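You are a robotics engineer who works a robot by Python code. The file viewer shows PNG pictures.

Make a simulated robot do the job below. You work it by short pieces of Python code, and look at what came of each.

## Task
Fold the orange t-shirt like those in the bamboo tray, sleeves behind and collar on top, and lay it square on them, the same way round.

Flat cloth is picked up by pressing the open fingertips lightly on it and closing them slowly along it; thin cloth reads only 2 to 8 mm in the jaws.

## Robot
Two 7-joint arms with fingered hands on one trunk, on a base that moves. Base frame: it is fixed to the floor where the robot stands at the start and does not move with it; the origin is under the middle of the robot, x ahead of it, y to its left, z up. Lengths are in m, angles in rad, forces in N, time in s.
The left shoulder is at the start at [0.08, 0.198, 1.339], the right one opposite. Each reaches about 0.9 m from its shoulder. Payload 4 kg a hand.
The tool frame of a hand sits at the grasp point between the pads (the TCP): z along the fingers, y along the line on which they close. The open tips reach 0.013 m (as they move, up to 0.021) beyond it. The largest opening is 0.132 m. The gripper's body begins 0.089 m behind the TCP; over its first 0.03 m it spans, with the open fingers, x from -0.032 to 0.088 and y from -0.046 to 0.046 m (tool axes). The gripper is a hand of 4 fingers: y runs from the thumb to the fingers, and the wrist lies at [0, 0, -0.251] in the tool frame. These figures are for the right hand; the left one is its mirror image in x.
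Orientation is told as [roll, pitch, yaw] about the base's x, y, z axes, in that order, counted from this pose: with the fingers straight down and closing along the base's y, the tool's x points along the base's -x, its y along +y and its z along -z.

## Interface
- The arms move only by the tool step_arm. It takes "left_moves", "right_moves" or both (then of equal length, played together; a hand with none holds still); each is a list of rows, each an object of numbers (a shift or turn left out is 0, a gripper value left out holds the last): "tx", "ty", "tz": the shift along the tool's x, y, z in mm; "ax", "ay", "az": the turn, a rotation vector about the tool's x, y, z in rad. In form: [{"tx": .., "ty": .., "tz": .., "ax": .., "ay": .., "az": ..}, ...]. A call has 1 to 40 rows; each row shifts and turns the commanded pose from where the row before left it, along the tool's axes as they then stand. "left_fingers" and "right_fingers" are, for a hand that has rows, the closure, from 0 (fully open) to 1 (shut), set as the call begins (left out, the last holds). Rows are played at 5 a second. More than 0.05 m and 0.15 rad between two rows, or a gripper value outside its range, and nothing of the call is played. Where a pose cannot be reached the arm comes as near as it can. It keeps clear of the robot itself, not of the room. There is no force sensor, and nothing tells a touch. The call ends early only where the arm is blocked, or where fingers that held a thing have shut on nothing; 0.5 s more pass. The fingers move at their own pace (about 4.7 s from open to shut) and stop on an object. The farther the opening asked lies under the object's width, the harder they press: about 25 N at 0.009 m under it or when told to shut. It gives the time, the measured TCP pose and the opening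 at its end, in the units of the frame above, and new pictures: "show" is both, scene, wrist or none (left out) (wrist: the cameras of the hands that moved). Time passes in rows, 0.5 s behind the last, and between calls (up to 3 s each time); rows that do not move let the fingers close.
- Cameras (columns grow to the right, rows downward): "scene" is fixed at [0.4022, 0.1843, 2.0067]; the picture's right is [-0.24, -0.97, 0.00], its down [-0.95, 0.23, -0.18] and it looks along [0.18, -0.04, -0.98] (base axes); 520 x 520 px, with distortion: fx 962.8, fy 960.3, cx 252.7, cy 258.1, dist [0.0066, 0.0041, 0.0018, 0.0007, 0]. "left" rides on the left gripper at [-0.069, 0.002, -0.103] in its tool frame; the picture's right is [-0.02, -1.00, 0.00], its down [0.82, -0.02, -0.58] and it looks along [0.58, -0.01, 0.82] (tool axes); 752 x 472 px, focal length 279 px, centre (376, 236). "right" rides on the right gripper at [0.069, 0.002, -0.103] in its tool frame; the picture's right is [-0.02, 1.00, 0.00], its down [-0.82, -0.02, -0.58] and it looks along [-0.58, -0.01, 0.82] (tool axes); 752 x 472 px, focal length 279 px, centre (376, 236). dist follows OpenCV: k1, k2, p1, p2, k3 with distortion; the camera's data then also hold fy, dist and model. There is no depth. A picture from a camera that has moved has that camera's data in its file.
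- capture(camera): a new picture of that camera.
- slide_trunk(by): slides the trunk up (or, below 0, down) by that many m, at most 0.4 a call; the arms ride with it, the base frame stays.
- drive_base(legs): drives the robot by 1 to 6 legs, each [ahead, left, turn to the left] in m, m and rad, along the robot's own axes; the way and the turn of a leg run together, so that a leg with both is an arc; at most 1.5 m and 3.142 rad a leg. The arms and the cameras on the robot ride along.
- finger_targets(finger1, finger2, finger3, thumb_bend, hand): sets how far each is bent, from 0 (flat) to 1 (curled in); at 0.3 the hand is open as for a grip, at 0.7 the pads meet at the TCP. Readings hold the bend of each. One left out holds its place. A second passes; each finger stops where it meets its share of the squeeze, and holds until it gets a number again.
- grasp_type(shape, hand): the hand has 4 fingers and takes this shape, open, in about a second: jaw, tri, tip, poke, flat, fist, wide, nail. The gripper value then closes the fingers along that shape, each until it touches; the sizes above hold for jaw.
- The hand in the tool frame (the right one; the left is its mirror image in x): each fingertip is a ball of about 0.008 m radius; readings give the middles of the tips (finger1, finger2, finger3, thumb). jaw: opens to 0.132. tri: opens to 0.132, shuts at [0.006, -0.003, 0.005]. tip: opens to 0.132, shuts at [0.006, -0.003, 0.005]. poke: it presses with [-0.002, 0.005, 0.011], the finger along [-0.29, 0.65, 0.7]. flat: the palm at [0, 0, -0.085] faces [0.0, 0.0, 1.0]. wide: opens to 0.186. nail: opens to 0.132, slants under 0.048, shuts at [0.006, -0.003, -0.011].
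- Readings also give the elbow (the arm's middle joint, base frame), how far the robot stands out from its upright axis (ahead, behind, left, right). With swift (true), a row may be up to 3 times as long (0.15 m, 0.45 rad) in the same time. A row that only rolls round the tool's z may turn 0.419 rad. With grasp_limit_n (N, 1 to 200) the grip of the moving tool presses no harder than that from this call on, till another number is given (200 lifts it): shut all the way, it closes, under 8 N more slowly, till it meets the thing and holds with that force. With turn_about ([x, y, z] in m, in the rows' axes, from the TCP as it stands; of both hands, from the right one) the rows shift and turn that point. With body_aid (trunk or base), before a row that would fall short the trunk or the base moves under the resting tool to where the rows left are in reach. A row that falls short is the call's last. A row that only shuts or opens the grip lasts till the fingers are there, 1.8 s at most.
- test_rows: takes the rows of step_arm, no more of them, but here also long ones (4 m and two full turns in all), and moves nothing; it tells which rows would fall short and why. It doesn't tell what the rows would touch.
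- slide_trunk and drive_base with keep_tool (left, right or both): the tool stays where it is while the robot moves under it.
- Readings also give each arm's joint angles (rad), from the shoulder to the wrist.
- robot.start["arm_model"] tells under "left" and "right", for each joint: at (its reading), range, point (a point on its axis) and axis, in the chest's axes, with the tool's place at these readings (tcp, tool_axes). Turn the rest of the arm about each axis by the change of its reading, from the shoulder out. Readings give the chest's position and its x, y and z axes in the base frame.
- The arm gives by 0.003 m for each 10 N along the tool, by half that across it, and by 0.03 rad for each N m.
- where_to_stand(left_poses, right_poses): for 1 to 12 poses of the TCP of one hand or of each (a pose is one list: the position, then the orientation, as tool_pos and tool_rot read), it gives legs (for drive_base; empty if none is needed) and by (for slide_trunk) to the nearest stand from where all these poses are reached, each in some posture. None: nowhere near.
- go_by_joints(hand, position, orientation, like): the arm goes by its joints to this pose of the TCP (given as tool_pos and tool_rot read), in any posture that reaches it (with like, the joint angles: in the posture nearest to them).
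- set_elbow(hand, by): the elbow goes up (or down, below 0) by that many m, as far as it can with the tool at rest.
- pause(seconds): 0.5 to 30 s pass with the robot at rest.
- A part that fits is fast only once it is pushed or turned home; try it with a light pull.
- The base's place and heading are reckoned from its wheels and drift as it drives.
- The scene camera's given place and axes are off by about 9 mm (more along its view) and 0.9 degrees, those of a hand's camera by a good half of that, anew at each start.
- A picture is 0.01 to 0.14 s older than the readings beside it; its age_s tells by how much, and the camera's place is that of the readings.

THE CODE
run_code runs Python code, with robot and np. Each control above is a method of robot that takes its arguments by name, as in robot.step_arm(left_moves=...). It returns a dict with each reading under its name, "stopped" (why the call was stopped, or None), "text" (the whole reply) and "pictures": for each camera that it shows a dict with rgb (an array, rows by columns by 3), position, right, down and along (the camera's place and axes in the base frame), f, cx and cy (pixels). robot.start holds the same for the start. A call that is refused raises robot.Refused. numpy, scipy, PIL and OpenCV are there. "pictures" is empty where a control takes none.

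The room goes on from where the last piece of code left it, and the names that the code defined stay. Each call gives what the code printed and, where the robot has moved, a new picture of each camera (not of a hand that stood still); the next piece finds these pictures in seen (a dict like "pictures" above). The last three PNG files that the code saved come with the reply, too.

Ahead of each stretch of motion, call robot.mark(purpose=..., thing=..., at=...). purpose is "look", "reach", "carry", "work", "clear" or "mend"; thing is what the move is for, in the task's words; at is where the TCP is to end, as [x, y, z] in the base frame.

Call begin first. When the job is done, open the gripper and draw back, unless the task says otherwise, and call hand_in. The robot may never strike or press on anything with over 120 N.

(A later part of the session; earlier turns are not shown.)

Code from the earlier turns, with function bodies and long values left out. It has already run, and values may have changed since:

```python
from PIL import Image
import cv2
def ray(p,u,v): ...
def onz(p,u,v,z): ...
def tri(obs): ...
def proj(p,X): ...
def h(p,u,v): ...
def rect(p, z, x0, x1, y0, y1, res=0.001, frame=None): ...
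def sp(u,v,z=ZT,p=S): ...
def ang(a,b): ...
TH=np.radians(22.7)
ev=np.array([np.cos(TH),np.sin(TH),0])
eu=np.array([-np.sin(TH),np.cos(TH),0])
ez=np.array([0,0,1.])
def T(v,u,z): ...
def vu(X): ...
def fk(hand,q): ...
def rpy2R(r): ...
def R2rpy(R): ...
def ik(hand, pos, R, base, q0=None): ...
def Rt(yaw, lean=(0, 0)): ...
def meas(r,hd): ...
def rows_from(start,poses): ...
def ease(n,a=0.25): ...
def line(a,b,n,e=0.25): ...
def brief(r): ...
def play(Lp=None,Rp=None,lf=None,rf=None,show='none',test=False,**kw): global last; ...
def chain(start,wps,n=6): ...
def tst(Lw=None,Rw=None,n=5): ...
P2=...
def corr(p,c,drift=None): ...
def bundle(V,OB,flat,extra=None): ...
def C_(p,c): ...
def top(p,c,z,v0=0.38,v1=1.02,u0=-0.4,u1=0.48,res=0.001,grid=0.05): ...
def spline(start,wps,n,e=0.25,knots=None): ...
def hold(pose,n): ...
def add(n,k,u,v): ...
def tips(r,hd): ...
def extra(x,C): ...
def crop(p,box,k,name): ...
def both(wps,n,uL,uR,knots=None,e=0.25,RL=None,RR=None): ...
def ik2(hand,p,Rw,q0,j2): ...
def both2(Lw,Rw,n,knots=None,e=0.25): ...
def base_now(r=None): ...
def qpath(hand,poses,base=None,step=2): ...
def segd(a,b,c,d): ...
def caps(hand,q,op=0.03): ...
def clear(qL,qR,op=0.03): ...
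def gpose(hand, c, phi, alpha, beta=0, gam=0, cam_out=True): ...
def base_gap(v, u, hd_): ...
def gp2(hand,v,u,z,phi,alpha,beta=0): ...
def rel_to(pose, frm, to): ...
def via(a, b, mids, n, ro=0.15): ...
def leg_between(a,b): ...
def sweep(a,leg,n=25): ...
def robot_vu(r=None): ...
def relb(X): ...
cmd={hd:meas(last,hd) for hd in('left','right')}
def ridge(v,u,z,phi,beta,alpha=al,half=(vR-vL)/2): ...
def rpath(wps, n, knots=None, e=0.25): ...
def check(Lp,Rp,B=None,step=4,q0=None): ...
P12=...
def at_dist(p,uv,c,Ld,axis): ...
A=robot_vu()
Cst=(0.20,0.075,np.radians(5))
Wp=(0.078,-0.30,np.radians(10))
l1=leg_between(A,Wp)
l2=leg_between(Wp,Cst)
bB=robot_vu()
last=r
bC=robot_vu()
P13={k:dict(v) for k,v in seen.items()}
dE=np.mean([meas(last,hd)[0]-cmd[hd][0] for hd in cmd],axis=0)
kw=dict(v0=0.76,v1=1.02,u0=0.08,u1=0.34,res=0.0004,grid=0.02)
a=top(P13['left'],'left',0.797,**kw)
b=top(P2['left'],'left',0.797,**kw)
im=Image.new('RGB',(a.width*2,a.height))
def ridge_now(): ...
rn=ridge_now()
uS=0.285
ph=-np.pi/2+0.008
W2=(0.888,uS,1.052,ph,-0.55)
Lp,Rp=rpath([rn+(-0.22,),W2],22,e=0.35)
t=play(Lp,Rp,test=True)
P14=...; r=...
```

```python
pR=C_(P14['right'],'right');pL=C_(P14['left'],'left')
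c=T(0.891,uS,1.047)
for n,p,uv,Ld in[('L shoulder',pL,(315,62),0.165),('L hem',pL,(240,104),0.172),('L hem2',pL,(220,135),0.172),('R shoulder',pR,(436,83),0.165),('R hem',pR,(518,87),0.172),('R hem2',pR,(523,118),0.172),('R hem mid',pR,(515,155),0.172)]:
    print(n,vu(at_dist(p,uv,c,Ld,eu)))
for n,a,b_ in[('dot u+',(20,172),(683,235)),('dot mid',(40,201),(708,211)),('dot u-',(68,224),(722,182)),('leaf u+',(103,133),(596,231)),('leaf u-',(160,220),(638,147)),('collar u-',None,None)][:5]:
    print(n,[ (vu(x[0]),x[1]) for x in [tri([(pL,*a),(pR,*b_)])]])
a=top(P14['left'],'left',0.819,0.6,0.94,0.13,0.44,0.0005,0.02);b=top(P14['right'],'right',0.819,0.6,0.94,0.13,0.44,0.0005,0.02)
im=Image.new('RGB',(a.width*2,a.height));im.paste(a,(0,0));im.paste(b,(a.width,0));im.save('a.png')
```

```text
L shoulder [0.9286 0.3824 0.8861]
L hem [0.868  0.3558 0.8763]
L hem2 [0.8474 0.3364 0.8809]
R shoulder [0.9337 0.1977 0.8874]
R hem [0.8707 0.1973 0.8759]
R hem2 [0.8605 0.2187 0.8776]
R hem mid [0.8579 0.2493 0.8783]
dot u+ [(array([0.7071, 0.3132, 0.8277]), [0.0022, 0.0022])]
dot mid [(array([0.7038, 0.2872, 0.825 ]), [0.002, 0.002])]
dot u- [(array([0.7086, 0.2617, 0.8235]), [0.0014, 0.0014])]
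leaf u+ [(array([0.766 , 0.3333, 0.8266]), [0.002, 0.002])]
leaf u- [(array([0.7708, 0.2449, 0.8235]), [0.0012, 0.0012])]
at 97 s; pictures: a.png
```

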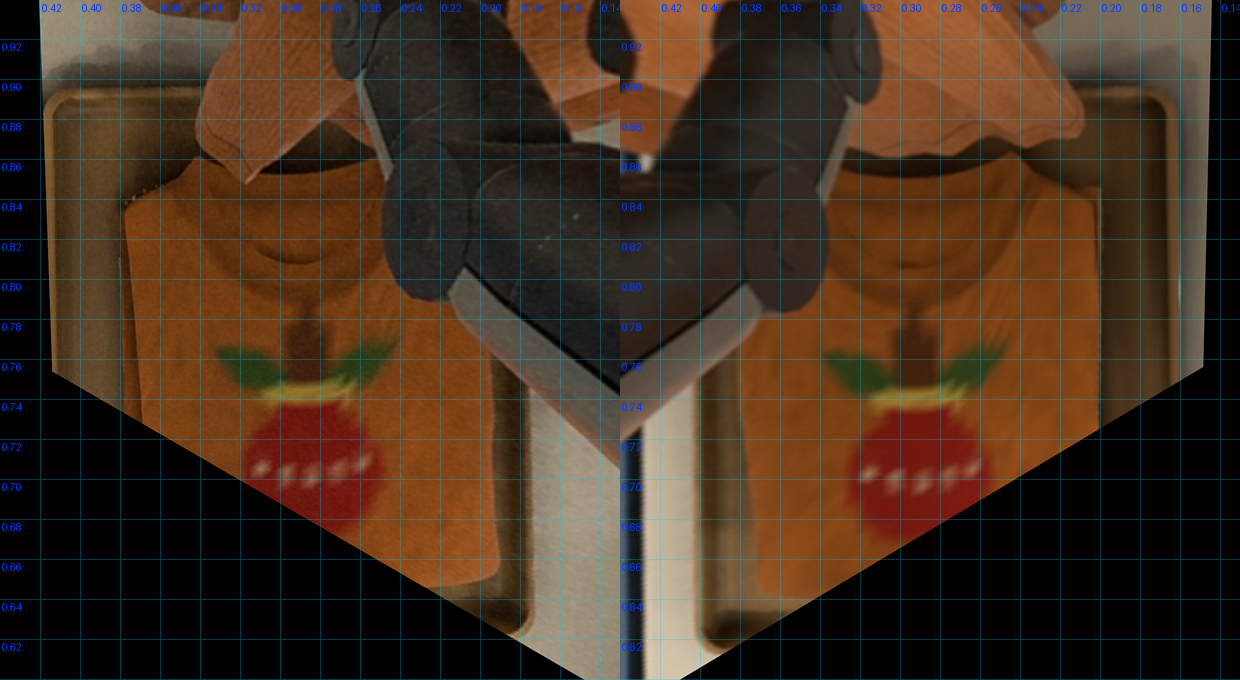

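```python
ph=-np.pi/2+0.03
W3=(0.80,0.285,0.971,ph,-0.55)
Lp,Rp=rpath([W2,(0.878,0.288,1.002,ph,-0.55),(0.862,0.288,0.992,ph,-0.55),(0.83,0.287,0.985,ph,-0.55),W3],14)
check(Lp,Rp,step=7);t=play(Lp,Rp,test=True)
if 'every row' in t['text']:
    robot.mark(purpose='carry',thing='orange t-shirt onto the stack',at=list(T(0.675,0.346,0.852)))
    r=play(Lp,Rp,show='both');P15=r['pictures']
    crop(P15['right'],(200,0,620,330),2.7,'a.png');crop(P15['left'],(150,0,570,330),2.7,'b.png')
```

```text
0 [ 0.07  0.41  0.56  1.21  0.82 -2.02 -2.58] 0.0 [-0.5   0.59  0.57  0.86  2.34  1.83 -0.07] 0.0 (np.float64(0.033), 'wrist', 'wrist')
7 [ 0.08  0.24  0.52  1.36  0.76 -1.93 -2.63] 0.0 [-0.54  0.42  0.58  0.96  2.36  1.76 -0.01] 0.0 (np.float64(0.033), 'wrist', 'wrist')
13 [ 0.09  0.07  0.5   1.58  0.8  -1.99 -2.6 ] 0.0 [-0.6   0.23  0.63  1.15  2.3   1.84 -0.  ] 0.0 (np.float64(0.033), 'wrist', 'wrist')
every row is in reach
left fingertips at the last pose, as now bent (base frame): [[0.591, 0.643, 0.961], [0.605, 0.61, 0.963], [0.62, 0.617, 0.972], [0.604, 0.652, 0.97]]
right fingertips at the last pose, as now bent (base frame): [[0.656, 0.494, 0.961], [0.641, 0.526, 0.964], [0.656, 0.533, 0.973], [0.668, 0.5, 0.97]]
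t 101.3 stopped None chest z 1.3331
left vu [0.7987 0.3476 0.9716] err mm [ 0.6 -1.4  0.6] rot err [ 0.003  0.002 -0.002] w 0.0003 bend [0.69, 0.7, 0.69, 0.7] 
   tips [[-0.0182, 0.0102, 0.0046], [0.0184, 0.0096, 0.0053], [0.0179, -0.01, 0.0061], [-0.0207, -0.0084, 0.0052]] q [0.091, 0.033, 0.593, 1.524, 0.787, -1.969, -2.616]
right vu [0.8015 0.2199 0.9719] err mm [-0.5 -1.1  0.9] rot err [ 0.001  0.002 -0.002] w 0.0 bend [0.68, 0.7, 0.69, 0.7] 
   tips [[0.0183, 0.0116, 0.0045], [-0.0177, 0.0093, 0.005], [-0.0177, -0.0086, 0.0063], [0.0171, -0.0058, 0.0045]] q [-0.595, 0.222, 0.653, 1.138, 2.3, 1.838, -0.003]
at 101 s; pictures: scene, right, left, a.png, b.png
```

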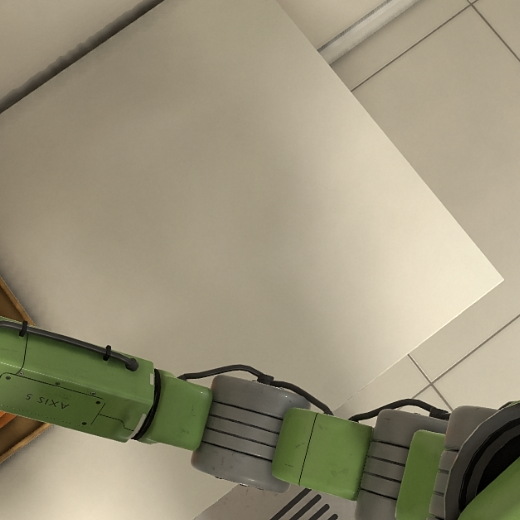

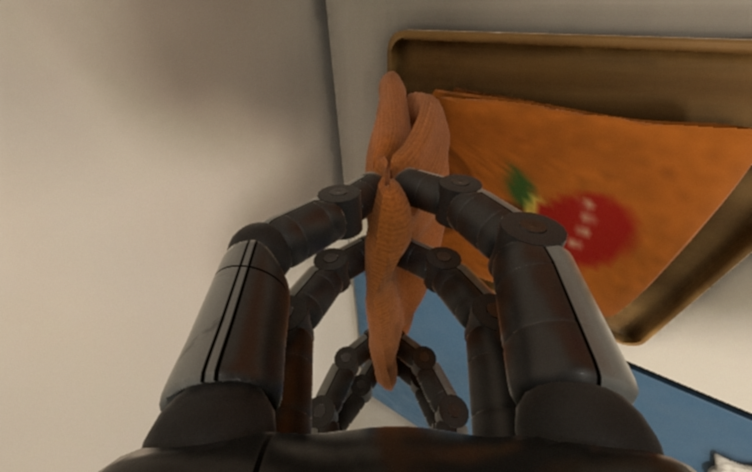

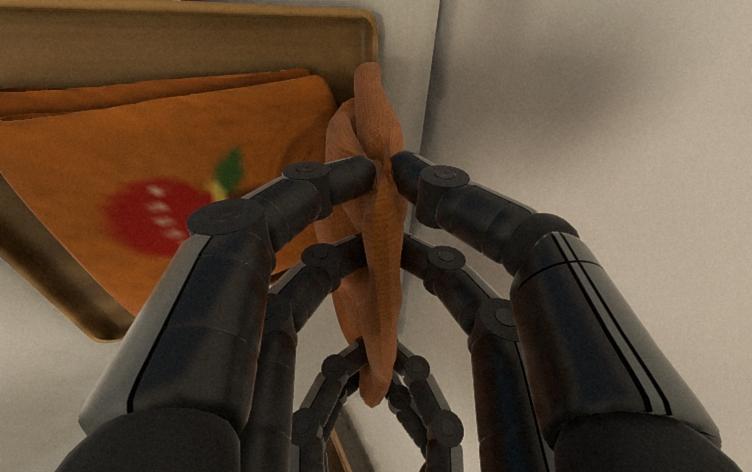

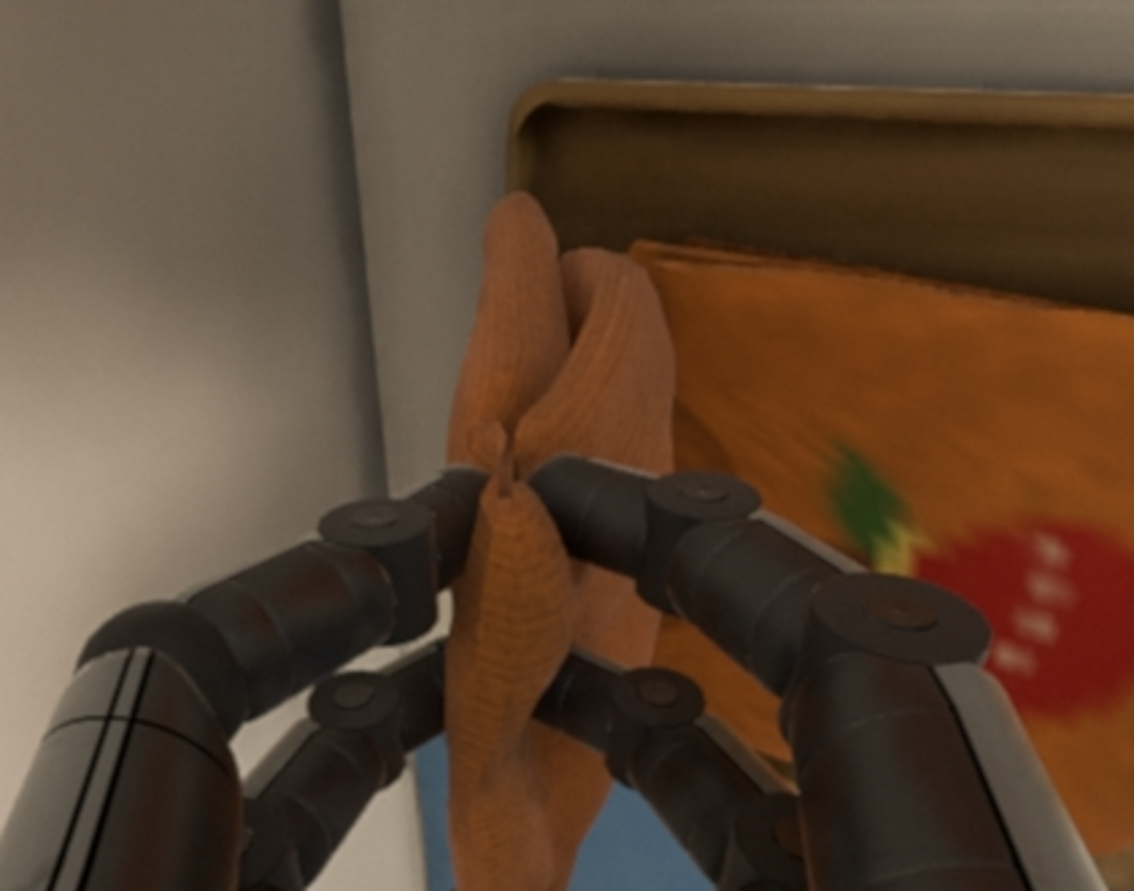

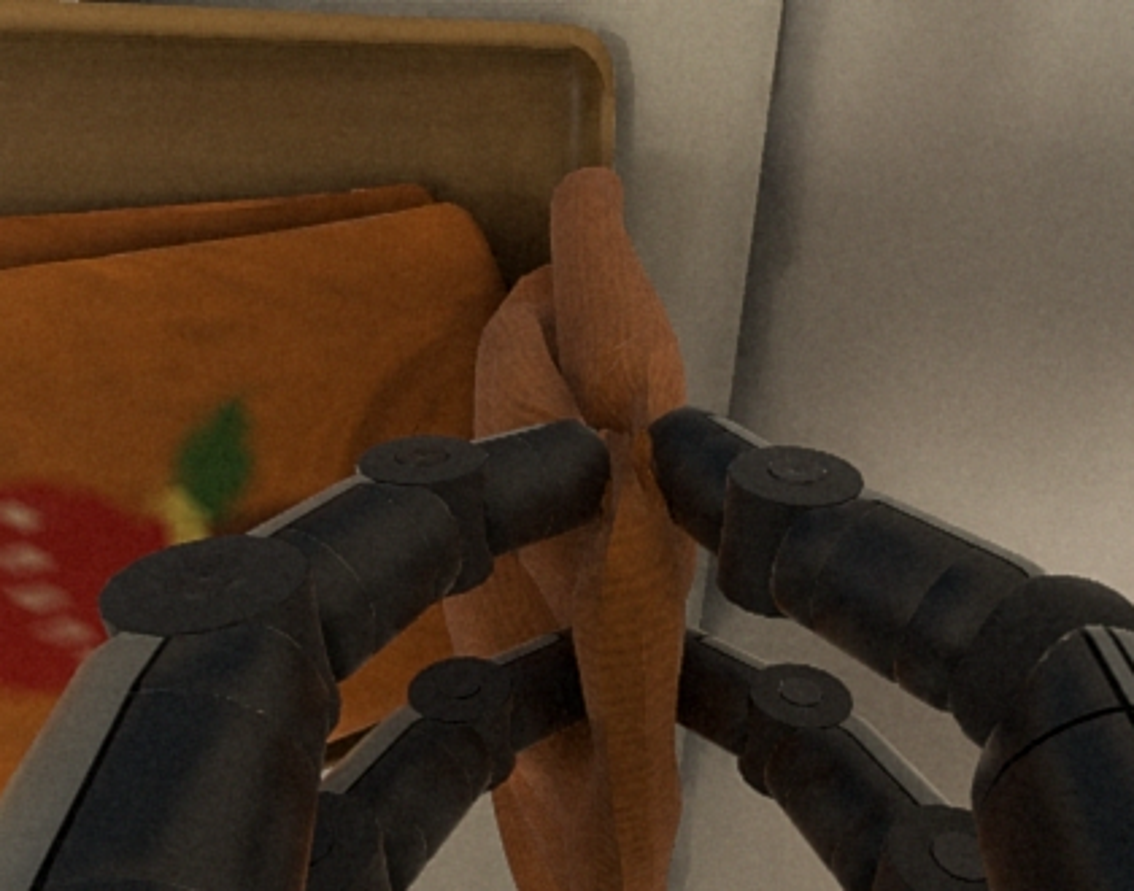

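```python
W4=(0.678,0.283,0.855,ph,-0.45)
Lp,Rp=rpath([W3,(0.757,0.284,0.928,ph,-0.53),(0.714,0.283,0.883,ph,-0.49),W4],14)
check(Lp,Rp,step=7);t=play(Lp,Rp,test=True)
if 'every row' in t['text']:
    r=play(Lp,Rp,show='both');P16=r['pictures']
    a=top(P16['left'],'left',0.835,0.6,0.94,0.13,0.44,0.0005,0.02);b=top(P16['right'],'right',0.835,0.6,0.94,0.13,0.44,0.0005,0.02)
    im=Image.new('RGB',(a.width*2,a.height));im.paste(a,(0,0));im.paste(b,(a.width,0));im.save('a.png')
```

```text
0 [ 0.1   0.02  0.59  1.53  0.78 -1.95 -2.63] 0.0 [-0.6   0.22  0.65  1.14  2.3   1.83  0.01] 0.0 (np.float64(0.033), 'wrist', 'wrist')
7 [ 0.12 -0.17  0.49  1.69  0.74 -1.85 -2.72] 0.0 [-0.68  0.04  0.6   1.26  2.31  1.78  0.13] 0.0 (np.float64(0.033), 'wrist', 'wrist')
13 [ 0.15 -0.29  0.43  1.78  0.72 -1.8  -2.77] 0.0 [-0.75 -0.06  0.57  1.32  2.33  1.76  0.22] 0.0 (np.float64(0.033), 'wrist', 'wrist')
every row is in reach
left fingertips at the last pose, as now bent (base frame): [[0.478, 0.594, 0.845], [0.492, 0.561, 0.848], [0.508, 0.568, 0.856], [0.491, 0.603, 0.853]]
right fingertips at the last pose, as now bent (base frame): [[0.542, 0.445, 0.846], [0.528, 0.478, 0.849], [0.543, 0.484, 0.856], [0.556, 0.452, 0.853]]
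t 107.9 stopped None chest z 1.3331
left vu [0.6767 0.3454 0.8559] err mm [ 0.6 -1.6  0.9] rot err [-0.     0.001 -0.003] w 0.0003 bend [0.69, 0.7, 0.69, 0.7] 
   tips [[-0.0182, 0.0102, 0.0046], [0.0184, 0.0096, 0.0053], [0.0179, -0.01, 0.0061], [-0.0207, -0.0084, 0.0052]] q [0.141, -0.318, 0.49, 1.74, 0.71, -1.789, -2.777]
right vu [0.6782 0.2179 0.8564] err mm [-1.7 -1.1  1.4] rot err [ 0.006  0.004 -0.001] w 0.0 bend [0.68, 0.69, 0.69, 0.7] 
   tips [[0.0183, 0.0116, 0.0045], [-0.0177, 0.0093, 0.005], [-0.0177, -0.0086, 0.0063], [0.0171, -0.0058, 0.0045]] q [-0.747, -0.073, 0.588, 1.325, 2.335, 1.761, 0.218]
at 108 s; pictures: scene, right, left, a.png
```

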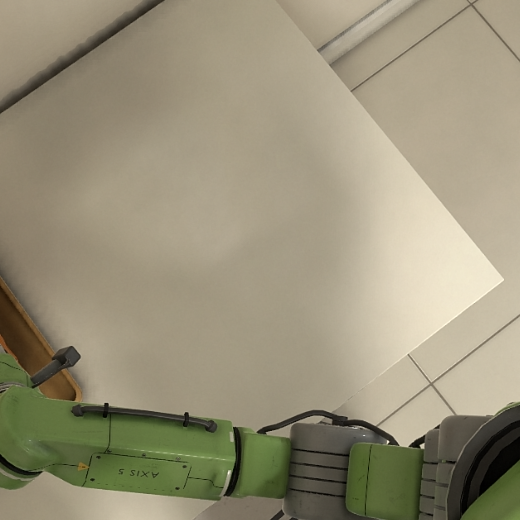

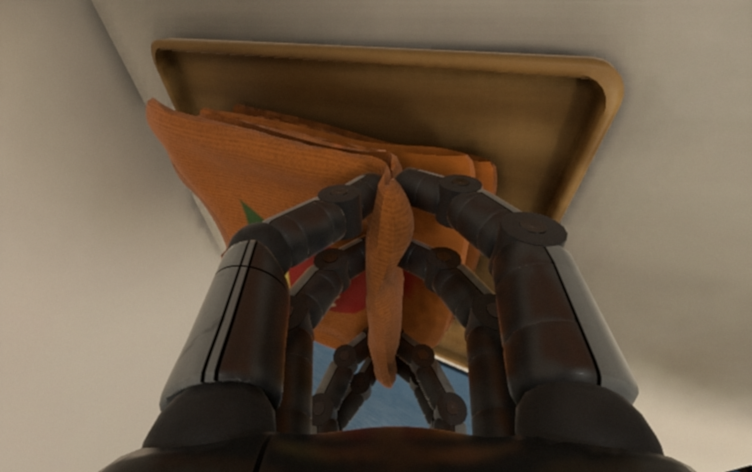

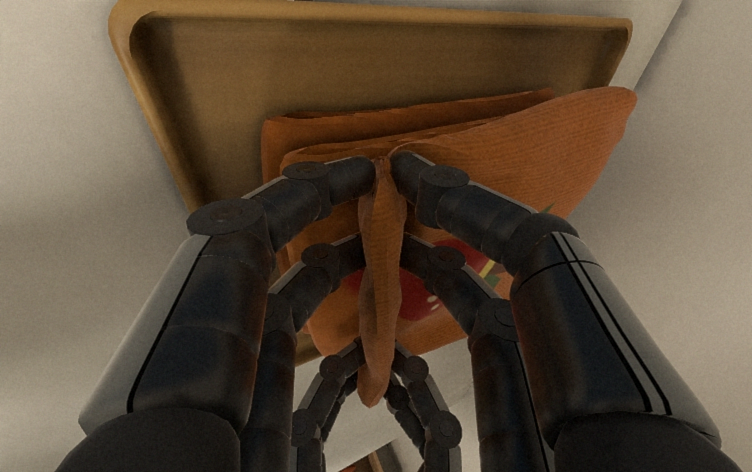

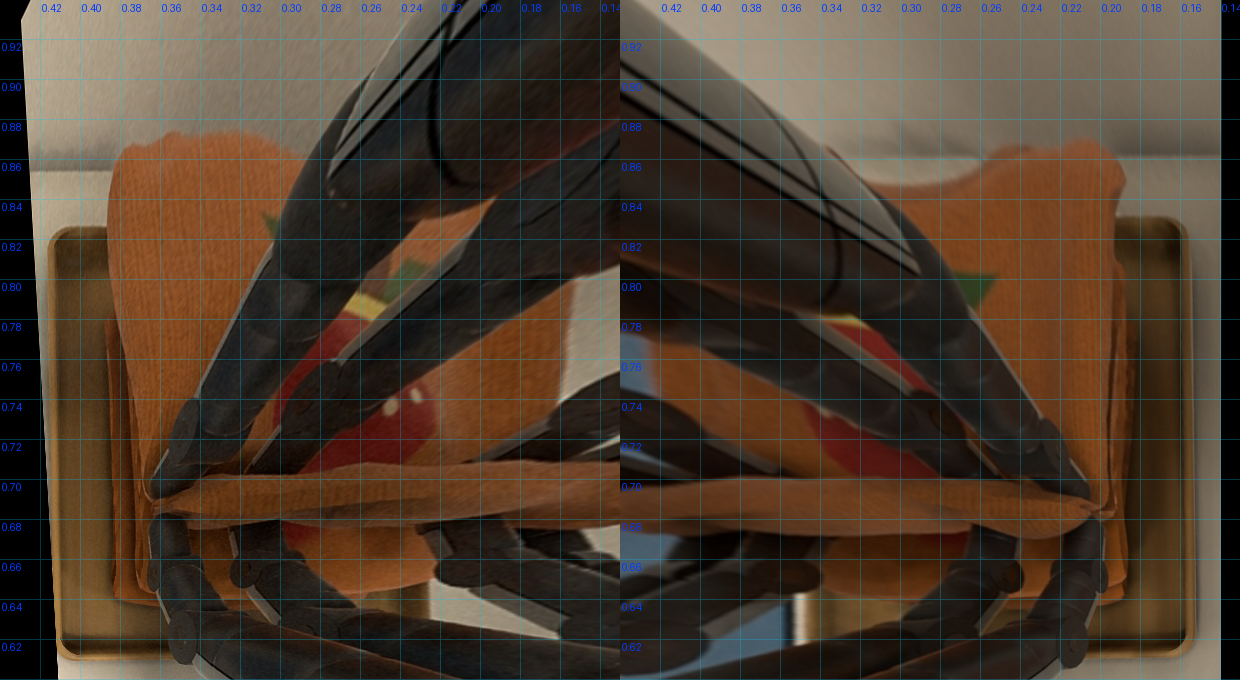

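```python
W5=(0.668,0.283,0.851,ph,-0.45)
Lp,Rp=rpath([W4,W5],3,e=0)
robot.mark(purpose='carry',thing='orange t-shirt onto the stack',at=list(Lp[-1][0]))
r=play(Lp,Rp)
if not r['stopped']:
    W6=(0.633,0.283,0.853,ph,-0.2);W7=(0.632,0.283,0.90,ph,-0.15)
    La,Ra=rpath([W5,W6],10,e=0);Lb,Rb=rpath([W6,W7],5,e=0)
    Lc=line(Lb[-1],(T(0.68,0.37,0.99),gp2('left',0,0,0,ph,0.0,-0.1)[1]),9,0.3)
    Rc=line(Rb[-1],(T(0.68,0.17,0.99),gp2('right',0,0,0,ph,0.0,-0.1)[1]),9,0.3)
    Lp,Rp=La+Lb+Lc,Ra+Rb+Rc
    check(Lp,Rp,step=5);t=play(Lp,Rp,test=True)
    if 'every row' in t['text']:
        robot.mark(purpose='clear',thing='orange t-shirt',at=list(Lp[-1][0]))
        r=play(Lp,Rp,lf=0.3,rf=0.3,show='both');P17=r['pictures']
        a=top(P17['left'],'left',0.838,0.6,0.94,0.13,0.44,0.0005,0.02);b=top(P17['right'],'right',0.838,0.6,0.94,0.13,0.44,0.0005,0.02)
        im=Image.new('RGB',(a.width*2,a.height));im.paste(a,(0,0));im.paste(b,(a.width,0));im.save('a.png')
```

```text
t 109.1 stopped None chest z 1.3331
left vu [0.6663 0.3456 0.8524] err mm [ 0.2 -1.3  1.4] rot err [ 0.    -0.001 -0.002] w 0.0003 bend [0.69, 0.7, 0.69, 0.7] 
   tips [[-0.0182, 0.0102, 0.0046], [0.0184, 0.0096, 0.0053], [0.0179, -0.01, 0.0061], [-0.0207, -0.0084, 0.0052]] q [0.15, -0.349, 0.485, 1.766, 0.707, -1.775, -2.793]
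right vu [0.6684 0.2184 0.8526] err mm [-1.5 -0.7  1.6] rot err [ 0.007  0.002 -0.002] w 0.0 bend [0.68, 0.69, 0.69, 0.7] 
   tips [[0.0183, 0.0116, 0.0045], [-0.0177, 0.0093, 0.005], [-0.0177, -0.0086, 0.0063], [0.0171, -0.0058, 0.0045]] q [-0.766, -0.096, 0.586, 1.342, 2.328, 1.758, 0.239]
0 [ 0.15 -0.34  0.49  1.75  0.72 -1.81 -2.77] 0.0 [-0.76 -0.08  0.59  1.32  2.33  1.79  0.22] 0.0 (np.float64(0.033), 'wrist', 'wrist')
5 [ 0.15 -0.32  0.54  1.71  0.8  -2.02 -2.65] 0.0 [-0.74 -0.06  0.62  1.29  2.35  1.93  0.13] 0.0 (np.float64(0.033), 'wrist', 'wrist')
10 [ 0.14 -0.31  0.61  1.66  0.92 -2.25 -2.5 ] 0.0 [-0.72 -0.04  0.67  1.25  2.35  2.09  0.04] 0.0 (np.float64(0.033), 'wrist', 'wrist')
15 [ 0.13 -0.29  0.73  1.64  1.11 -2.53 -2.28] 0.0 [-0.7  -0.03  0.77  1.23  2.25  2.29 -0.11] 0.0 (np.float64(0.035), 'wrist', 'wrist')
20 [ 0.12 -0.19  0.95  1.41  1.34 -2.86 -2.  ] 0.0 [-0.6   0.06  0.84  1.21  1.96  2.67 -0.5 ] 0.0 (np.float64(0.06), 'wrist', 'wrist')
23 [ 0.12 -0.19  1.14  1.2   1.32 -2.86 -2.  ] 0.0 [-0.57  0.07  0.94  1.11  1.82  2.82 -0.67] 0.0 (np.float64(0.07), 'wrist', 'wrist')
every row is in reach
left fingertips at the last pose, as now bent (base frame): [[0.469, 0.616, 0.985], [0.485, 0.583, 0.985], [0.502, 0.591, 0.986], [0.485, 0.626, 0.986]]
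right fingertips at the last pose, as now bent (base frame): [[0.559, 0.397, 0.985], [0.546, 0.431, 0.985], [0.562, 0.439, 0.986], [0.574, 0.405, 0.987]]
t 114.6 stopped None chest z 1.3395
left vu [0.6808 0.3687 0.9909] err mm [ 0.8 -1.3  0.9] rot err [ 0.     0.004 -0.006] w 0.0933 bend [0.42, 0.42, 0.42, 0.42] 
   tips [[-0.0182, 0.0539, 0.0051], [0.0178, 0.0549, 0.0053], [0.0181, -0.054, 0.005], [-0.0182, -0.0533, 0.0047]] q [0.112, -0.215, 1.178, 1.175, 1.239, -2.784, -2.077]
right vu [0.6789 0.1689 0.9911] err mm [-1.1 -1.1  1.1] rot err [0.001 0.002 0.003] w 0.0928 bend [0.42, 0.42, 0.42, 0.42] 
   tips [[0.0186, 0.0552, 0.0055], [-0.0189, 0.0539, 0.0047], [-0.0181, -0.0537, 0.0051], [0.0175, -0.0537, 0.005]] q [-0.567, -0.019, 1.117, 0.974, 1.99, 2.63, -0.503]
at 115 s; pictures: scene, right, left, a.png
```

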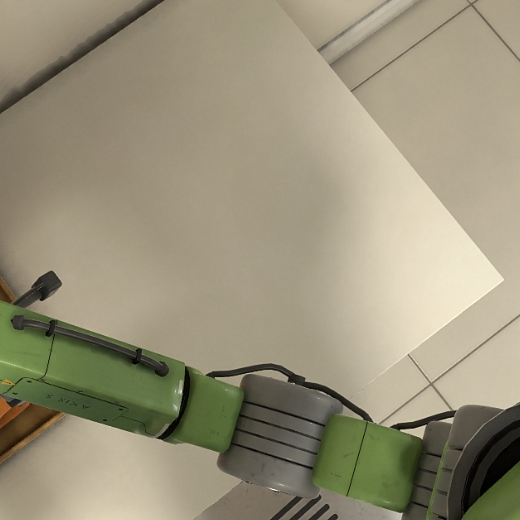

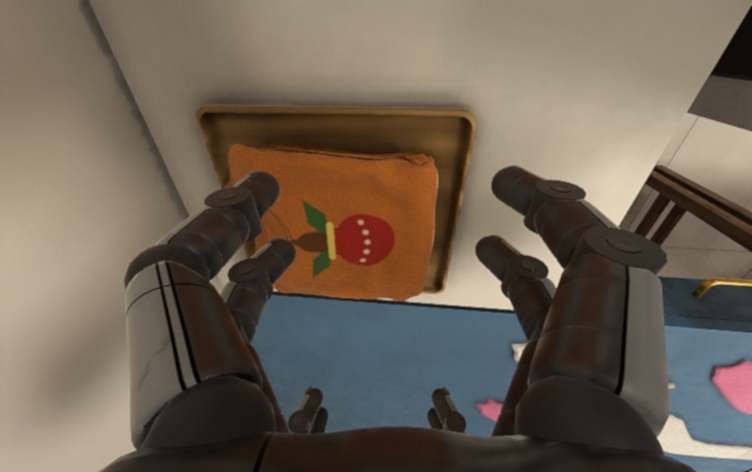

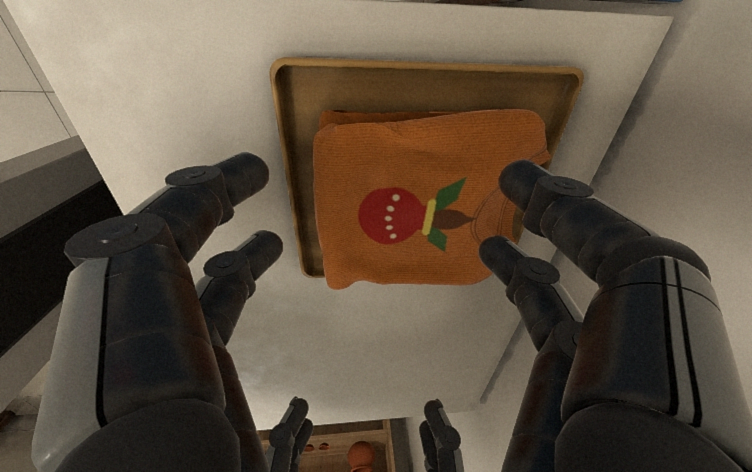

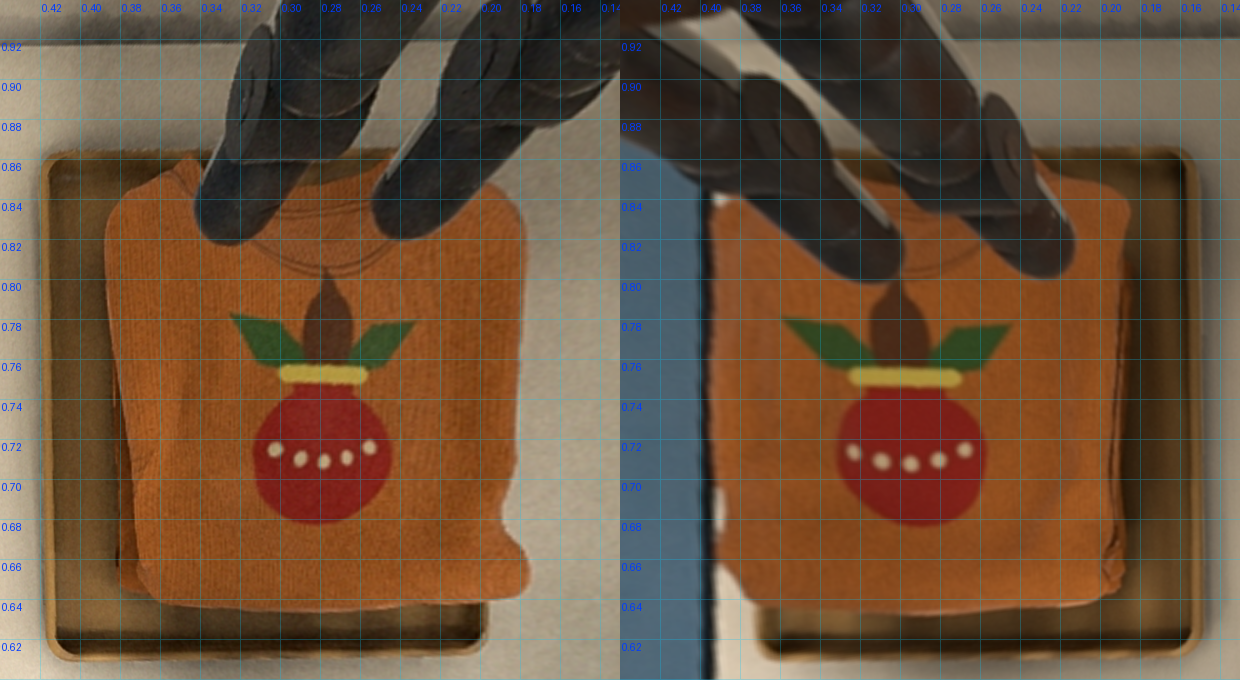

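```python
pR=C_(P17['right'],'right');pL=C_(P17['left'],'left')
for n,a,b_ in[('dot u+',(396,198),(362,260)),('dot mid',(389,216),(367,241)),('dot u-',(393,236),(360,222)),('leaf u+',(466,177),(313,277)),('leaf u-',(445,251),(302,201)),('stem',(475,219),(288,241)),('corner NR',(333,289),(430,157)),('corner NL',(320,130),(405,301))]:
    x=tri([(pL,*a),(pR,*b_)]);print(n,vu(x[0]),x[1])
crop(P17['left'],(260,50,600,300),4,'a.png');crop(P17['right'],(190,95,490,315),4.5,'b.png')
```

```text
dot u+ [0.7126 0.3098 0.8539] [0.0004, 0.0004]
dot mid [0.7078 0.2865 0.8478] [0.001, 0.001]
dot u- [0.7145 0.2617 0.8475] [0.0005, 0.0005]
leaf u+ [0.7716 0.3351 0.8623] [0.0007, 0.0007]
leaf u- [0.7754 0.2401 0.8471] [0.0007, 0.0007]
stem [0.7954 0.2874 0.8559] [0.0001, 0.0001]
corner NR [0.6489 0.1869 0.8489] [0.0002, 0.0002]
corner NL [0.6527 0.3706 0.8572] [0.006, 0.006]
at 115 s; pictures: a.png, b.png
```

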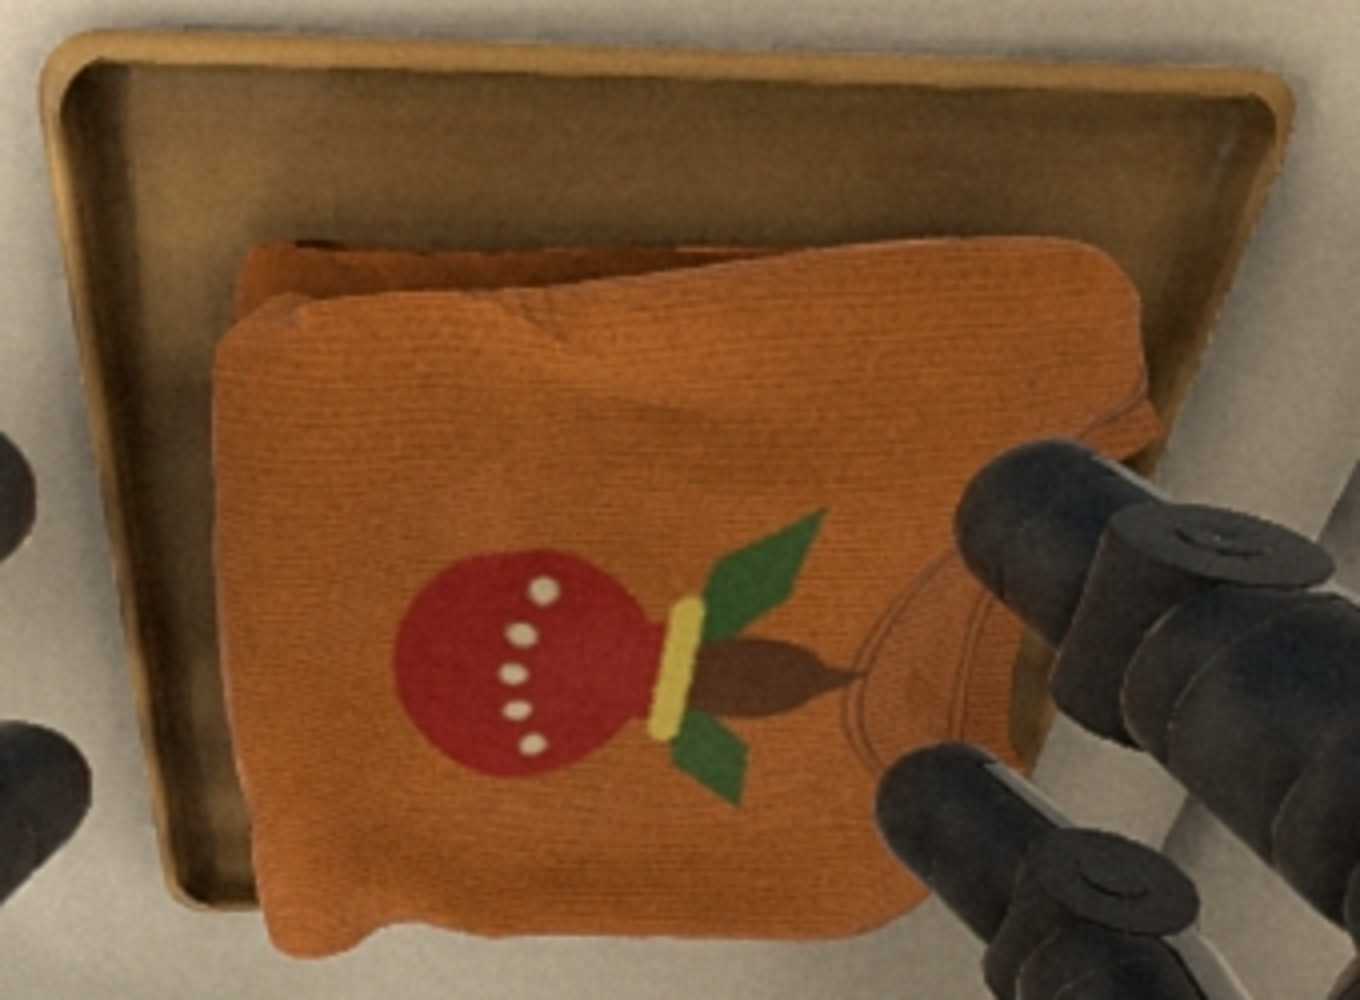

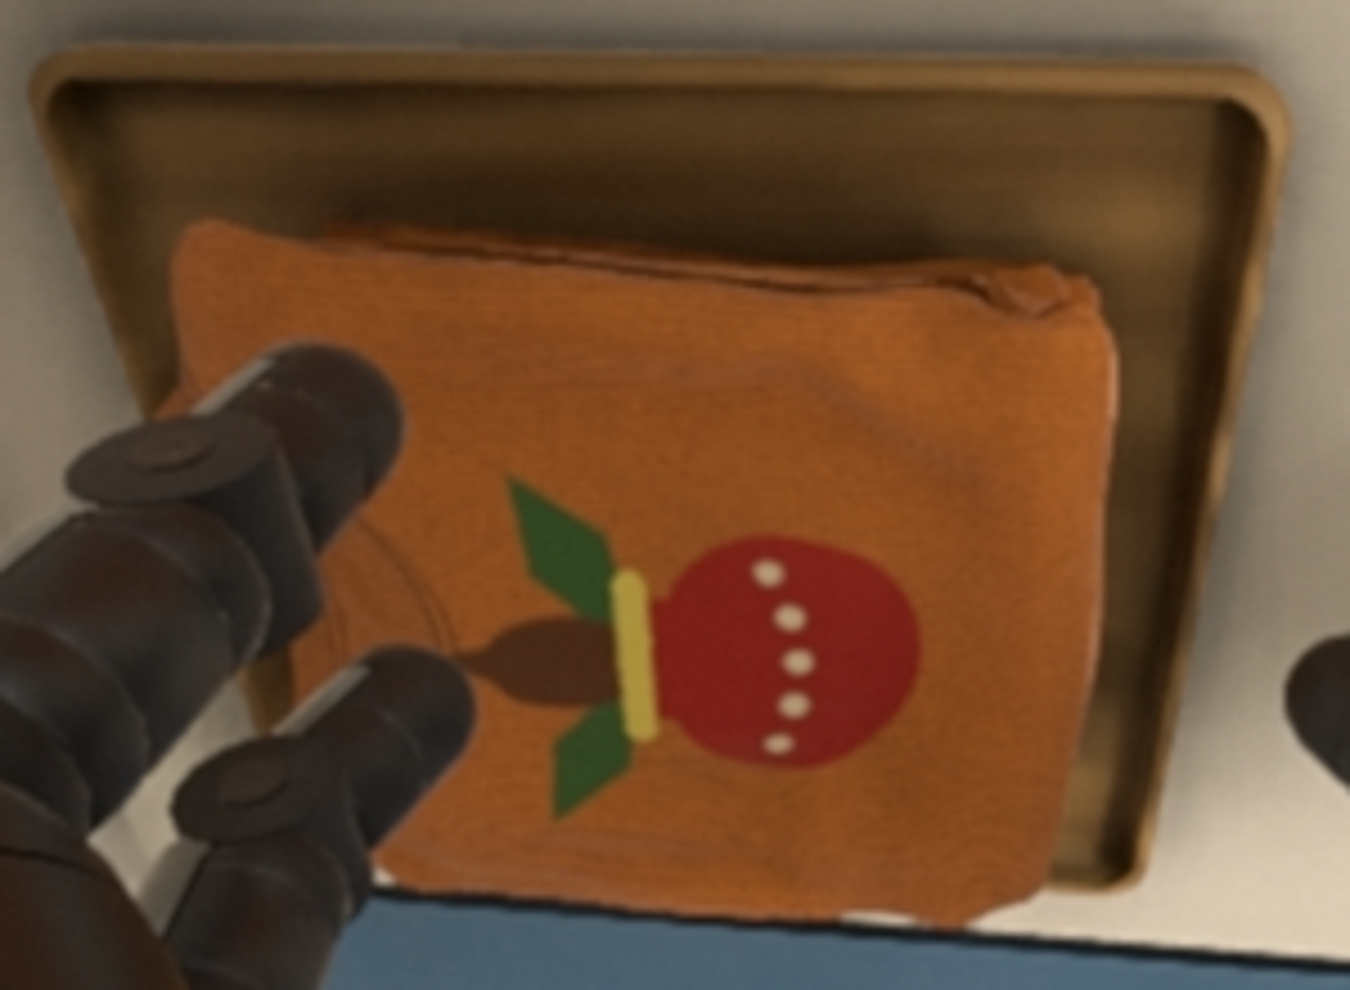

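```python
from scipy.ndimage import gaussian_filter as gf
def rect_raw(p,z,vs,us):
    A_,B_=np.meshgrid(vs,us,indexing='ij');Pn=A_.reshape(-1,1)*ev+B_.reshape(-1,1)*eu+z*ez
    m=proj(p,Pn)[0].reshape(A_.shape+(2,)).astype(np.float32)
    g=p['rgb'].astype(np.float32)[...,:2].mean(2)
    return cv2.remap(g,m[...,0],m[...,1],cv2.INTER_LINEAR)
def sweepz(pL,pR,zs,sig=9):
    vs=np.arange(0.88,0.62,-0.001);us=np.arange(0.41,0.17,-0.001);S_=[]
    for z in zs:
        a=rect_raw(pL,z,vs,us);b=rect_raw(pR,z,vs,us)
        a=gf(a,1)-gf(a,5);b=gf(b,1)-gf(b,5)
        S_.append(gf(a*b,sig)/np.sqrt(gf(a*a,sig)*gf(b*b,sig)+1e-6))
    S_=np.array(S_);return vs,us,zs[S_.argmax(0)],S_.max(0)
vs,us,Z,Q=sweepz(pL,pR,np.arange(0.825,0.885,0.001))
print('u   ',' '.join(f'{u*1000:7.0f}' for u in us[20::15]))
for i in range(20,len(vs)-10,15): print(f'{vs[i]:.3f}',' '.join(f'{(Z[i,j]-0.824)*1000:3.0f}/{Q[i,j]:.1f}' for j in range(20,len(us),15)))
print(vu(pR['position']),vu(pL['position']))
for uv in[(290,296),(330,297),(360,299),(390,299),(405,301)]:
    o,d=ray(pR,*uv);o=vu(o);d=vu(d)
    print([ (o+d*(u-o[1])/d[1]).round(3).tolist() for u in(0.34,0.355,0.37)])
```

```text
u        390     375     360     345     330     315     300     285     270     255     240     225     210     195     180
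0.860  61/0.2  26/0.1  14/0.1   2/0.2   4/0.2   5/0.2  54/0.1  53/0.1  25/0.3  38/0.1  39/0.3  34/0.1  19/0.2  11/0.2  54/0.2
0.845  23/0.2  24/0.2  53/0.0  53/0.3  52/0.2  47/0.1  28/0.2  31/0.1  33/0.1  28/0.4  29/0.2  33/0.1  29/0.1  11/0.2  42/0.1
0.830  21/0.4  23/0.3  59/0.1  31/0.2  28/0.3   1/0.1  31/0.2  32/0.2  25/0.2  25/0.4  24/0.3  40/0.2  41/0.1  12/0.2  12/0.4
0.815  19/0.7  18/0.6  53/0.4  28/0.6  28/0.4  29/0.1  34/0.1  39/0.2  24/0.6  24/0.6  26/0.2  41/0.1  41/0.4  39/0.4  13/0.5
0.800  19/0.8  18/0.8  54/0.3  28/0.6  30/0.2  38/0.3  33/0.3  32/0.4  25/0.3  25/0.5  55/0.2   5/0.1  39/0.5  39/0.6   5/0.5
0.785  19/0.8  19/0.7  45/0.2  35/0.3  37/0.6  37/0.6  33/0.7  33/0.7  32/0.7  23/0.6  22/0.6  23/0.1  41/0.2  31/0.3  10/0.5
0.770  21/0.7  21/0.6  21/0.2  37/0.6  37/0.9  34/0.8  33/0.9  32/0.8  29/0.8  22/0.7  22/0.9  22/0.7  31/0.4  30/0.4   8/0.5
0.755  23/0.8  23/0.7  51/0.2  36/0.5  35/0.8  33/0.9  33/0.9  31/0.9  25/0.9  23/0.8  22/0.9  22/0.6  56/0.4  28/0.4   1/0.4
0.740  25/0.7  25/0.7  49/0.4  32/0.3  33/0.7  31/0.9  32/0.9  33/0.9  24/0.9  23/0.9  22/0.7  22/0.4  32/0.4  29/0.4   1/0.5
0.725  26/0.7  26/0.8  27/0.5  30/0.4  29/0.8  29/0.9  29/0.8  26/0.7  24/0.8  23/0.9  23/0.9  22/0.4  33/0.4  14/0.3  13/0.4
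0.710  27/0.6  28/0.7  28/0.6  29/0.4  28/0.8  29/0.9  28/0.8  26/0.7  24/0.8  23/0.9  23/0.9  60/0.4  33/0.5  14/0.3  13/0.4
0.695  28/0.5  29/0.7  29/0.7  29/0.3  27/0.6  28/0.6  28/0.7  26/0.8  24/0.7  23/0.7  23/0.7  60/0.6  34/0.5   9/0.3   8/0.3
0.680  29/0.5  29/0.8  29/0.8  30/0.4  25/0.5  23/0.8  22/0.8  18/0.8  18/0.8  20/0.8  21/0.6  60/0.5  35/0.4  24/0.3   8/0.3
0.665  23/0.4  30/0.6  30/0.5  31/0.1  32/0.2  22/0.6  22/0.8  21/0.8  18/0.8  20/0.6  27/0.6  27/0.5  35/0.2  12/0.2  46/0.3
0.650  10/0.4  31/0.4  31/0.2  45/0.1  59/0.1  12/0.4  22/0.7  21/0.7  12/0.8  15/0.9  15/0.7  16/0.7  13/0.6  13/0.3  18/0.4
0.635  10/0.2  11/0.2   1/0.2  25/0.3  43/0.3  56/0.7  60/0.8  56/0.8  10/0.8  14/0.9   1/0.7   1/0.6  13/0.5  13/0.3   4/0.2
[0.6726 0.0977 1.0949] [0.6679 0.429  1.0872]
[[0.79, 0.34, 0.89], [0.798, 0.355, 0.877], [0.805, 0.37, 0.864]]
[[0.745, 0.34, 0.886], [0.749, 0.355, 0.873], [0.754, 0.37, 0.861]]
[[0.711, 0.34, 0.886], [0.713, 0.355, 0.873], [0.715, 0.37, 0.86]]
[[0.677, 0.34, 0.882], [0.677, 0.355, 0.869], [0.678, 0.37, 0.856]]
[[0.66, 0.34, 0.883], [0.659, 0.355, 0.87], [0.659, 0.37, 0.857]]
at 115 s; pictures: none, as the robot has not moved
```

```python
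Rpat=gp2('left',0,0,0,ph,0.0,0.0)[1]
Lp=spline(cmd['left'],[(T(0.748,0.340,0.915),Rpat),(T(0.76,0.336,0.88),Rpat),(T(0.76,0.336,0.849),Rpat)],13)
Lp+=hold(Lp[-1],2)
check(Lp,hold(cmd['right'],len(Lp)),step=5);t=play(Lp,test=True)
if 'every row' in t['text']:
    robot.mark(purpose='work',thing='orange t-shirt, pat the bulge flat',at=list(Lp[-1][0]))
    r=play(Lp,lf=0.62,show='both');P18=r['pictures']
    pr=robot.capture(camera='right')['pictures']['right'];crop(pr,(190,95,490,355),4,'b.png')
```

```text
0 [ 0.11 -0.19  1.14  1.17  1.22 -2.76 -2.09] 0.0 [-0.57 -0.    1.1   0.97  2.    2.62 -0.49] 0.0 (np.float64(0.068), 'wrist', 'wrist')
5 [ 0.03  0.07  0.91  0.97  0.99 -2.5  -2.24] 0.0 [-0.57 -0.    1.1   0.97  2.    2.62 -0.49] 0.0 (np.float64(0.067), 'wrist', 'wrist')
10 [ 0.01  0.21  0.73  0.79  0.74 -2.14 -2.46] 0.0 [-0.57 -0.    1.1   0.97  2.    2.62 -0.49] 0.0 (np.float64(0.069), 'fore', 'neck')
14 [ 0.01  0.22  0.69  0.77  0.7  -2.08 -2.5 ] 0.0 [-0.57 -0.    1.1   0.97  2.    2.62 -0.49] 0.0 (np.float64(0.07), 'fore', 'neck')
every row is in reach
left fingertips at the last pose, as now bent (base frame): [[0.516, 0.597, 0.845], [0.529, 0.563, 0.845], [0.629, 0.608, 0.844], [0.614, 0.641, 0.844]]
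t 118.0 stopped None chest z 1.3388
left vu [0.7606 0.3344 0.8522] err mm [ 0.6 -1.6  3.2] rot err [ 0.001 -0.002 -0.005] w 0.0497 bend [0.55, 0.55, 0.55, 0.55] 
   tips [[-0.0175, 0.0329, 0.0048], [0.0183, 0.0334, 0.0048], [0.0179, -0.0337, 0.0051], [-0.0175, -0.0332, 0.0051]] q [0.007, 0.255, 0.572, 0.911, 0.749, -2.154, -2.457]
right vu [0.6787 0.1687 0.9911] err mm [-1.3 -1.3  1.1] rot err [ 0.002 -0.     0.003] w 0.0928 bend [0.42, 0.42, 0.42, 0.42] 
   tips [[0.0186, 0.0552, 0.0055], [-0.0189, 0.0539, 0.0047], [-0.0181, -0.0537, 0.0051], [0.0175, -0.0537, 0.005]] q [-0.567, -0.017, 1.114, 0.979, 1.983, 2.637, -0.508]
at 118 s; pictures: scene, left, b.png
```

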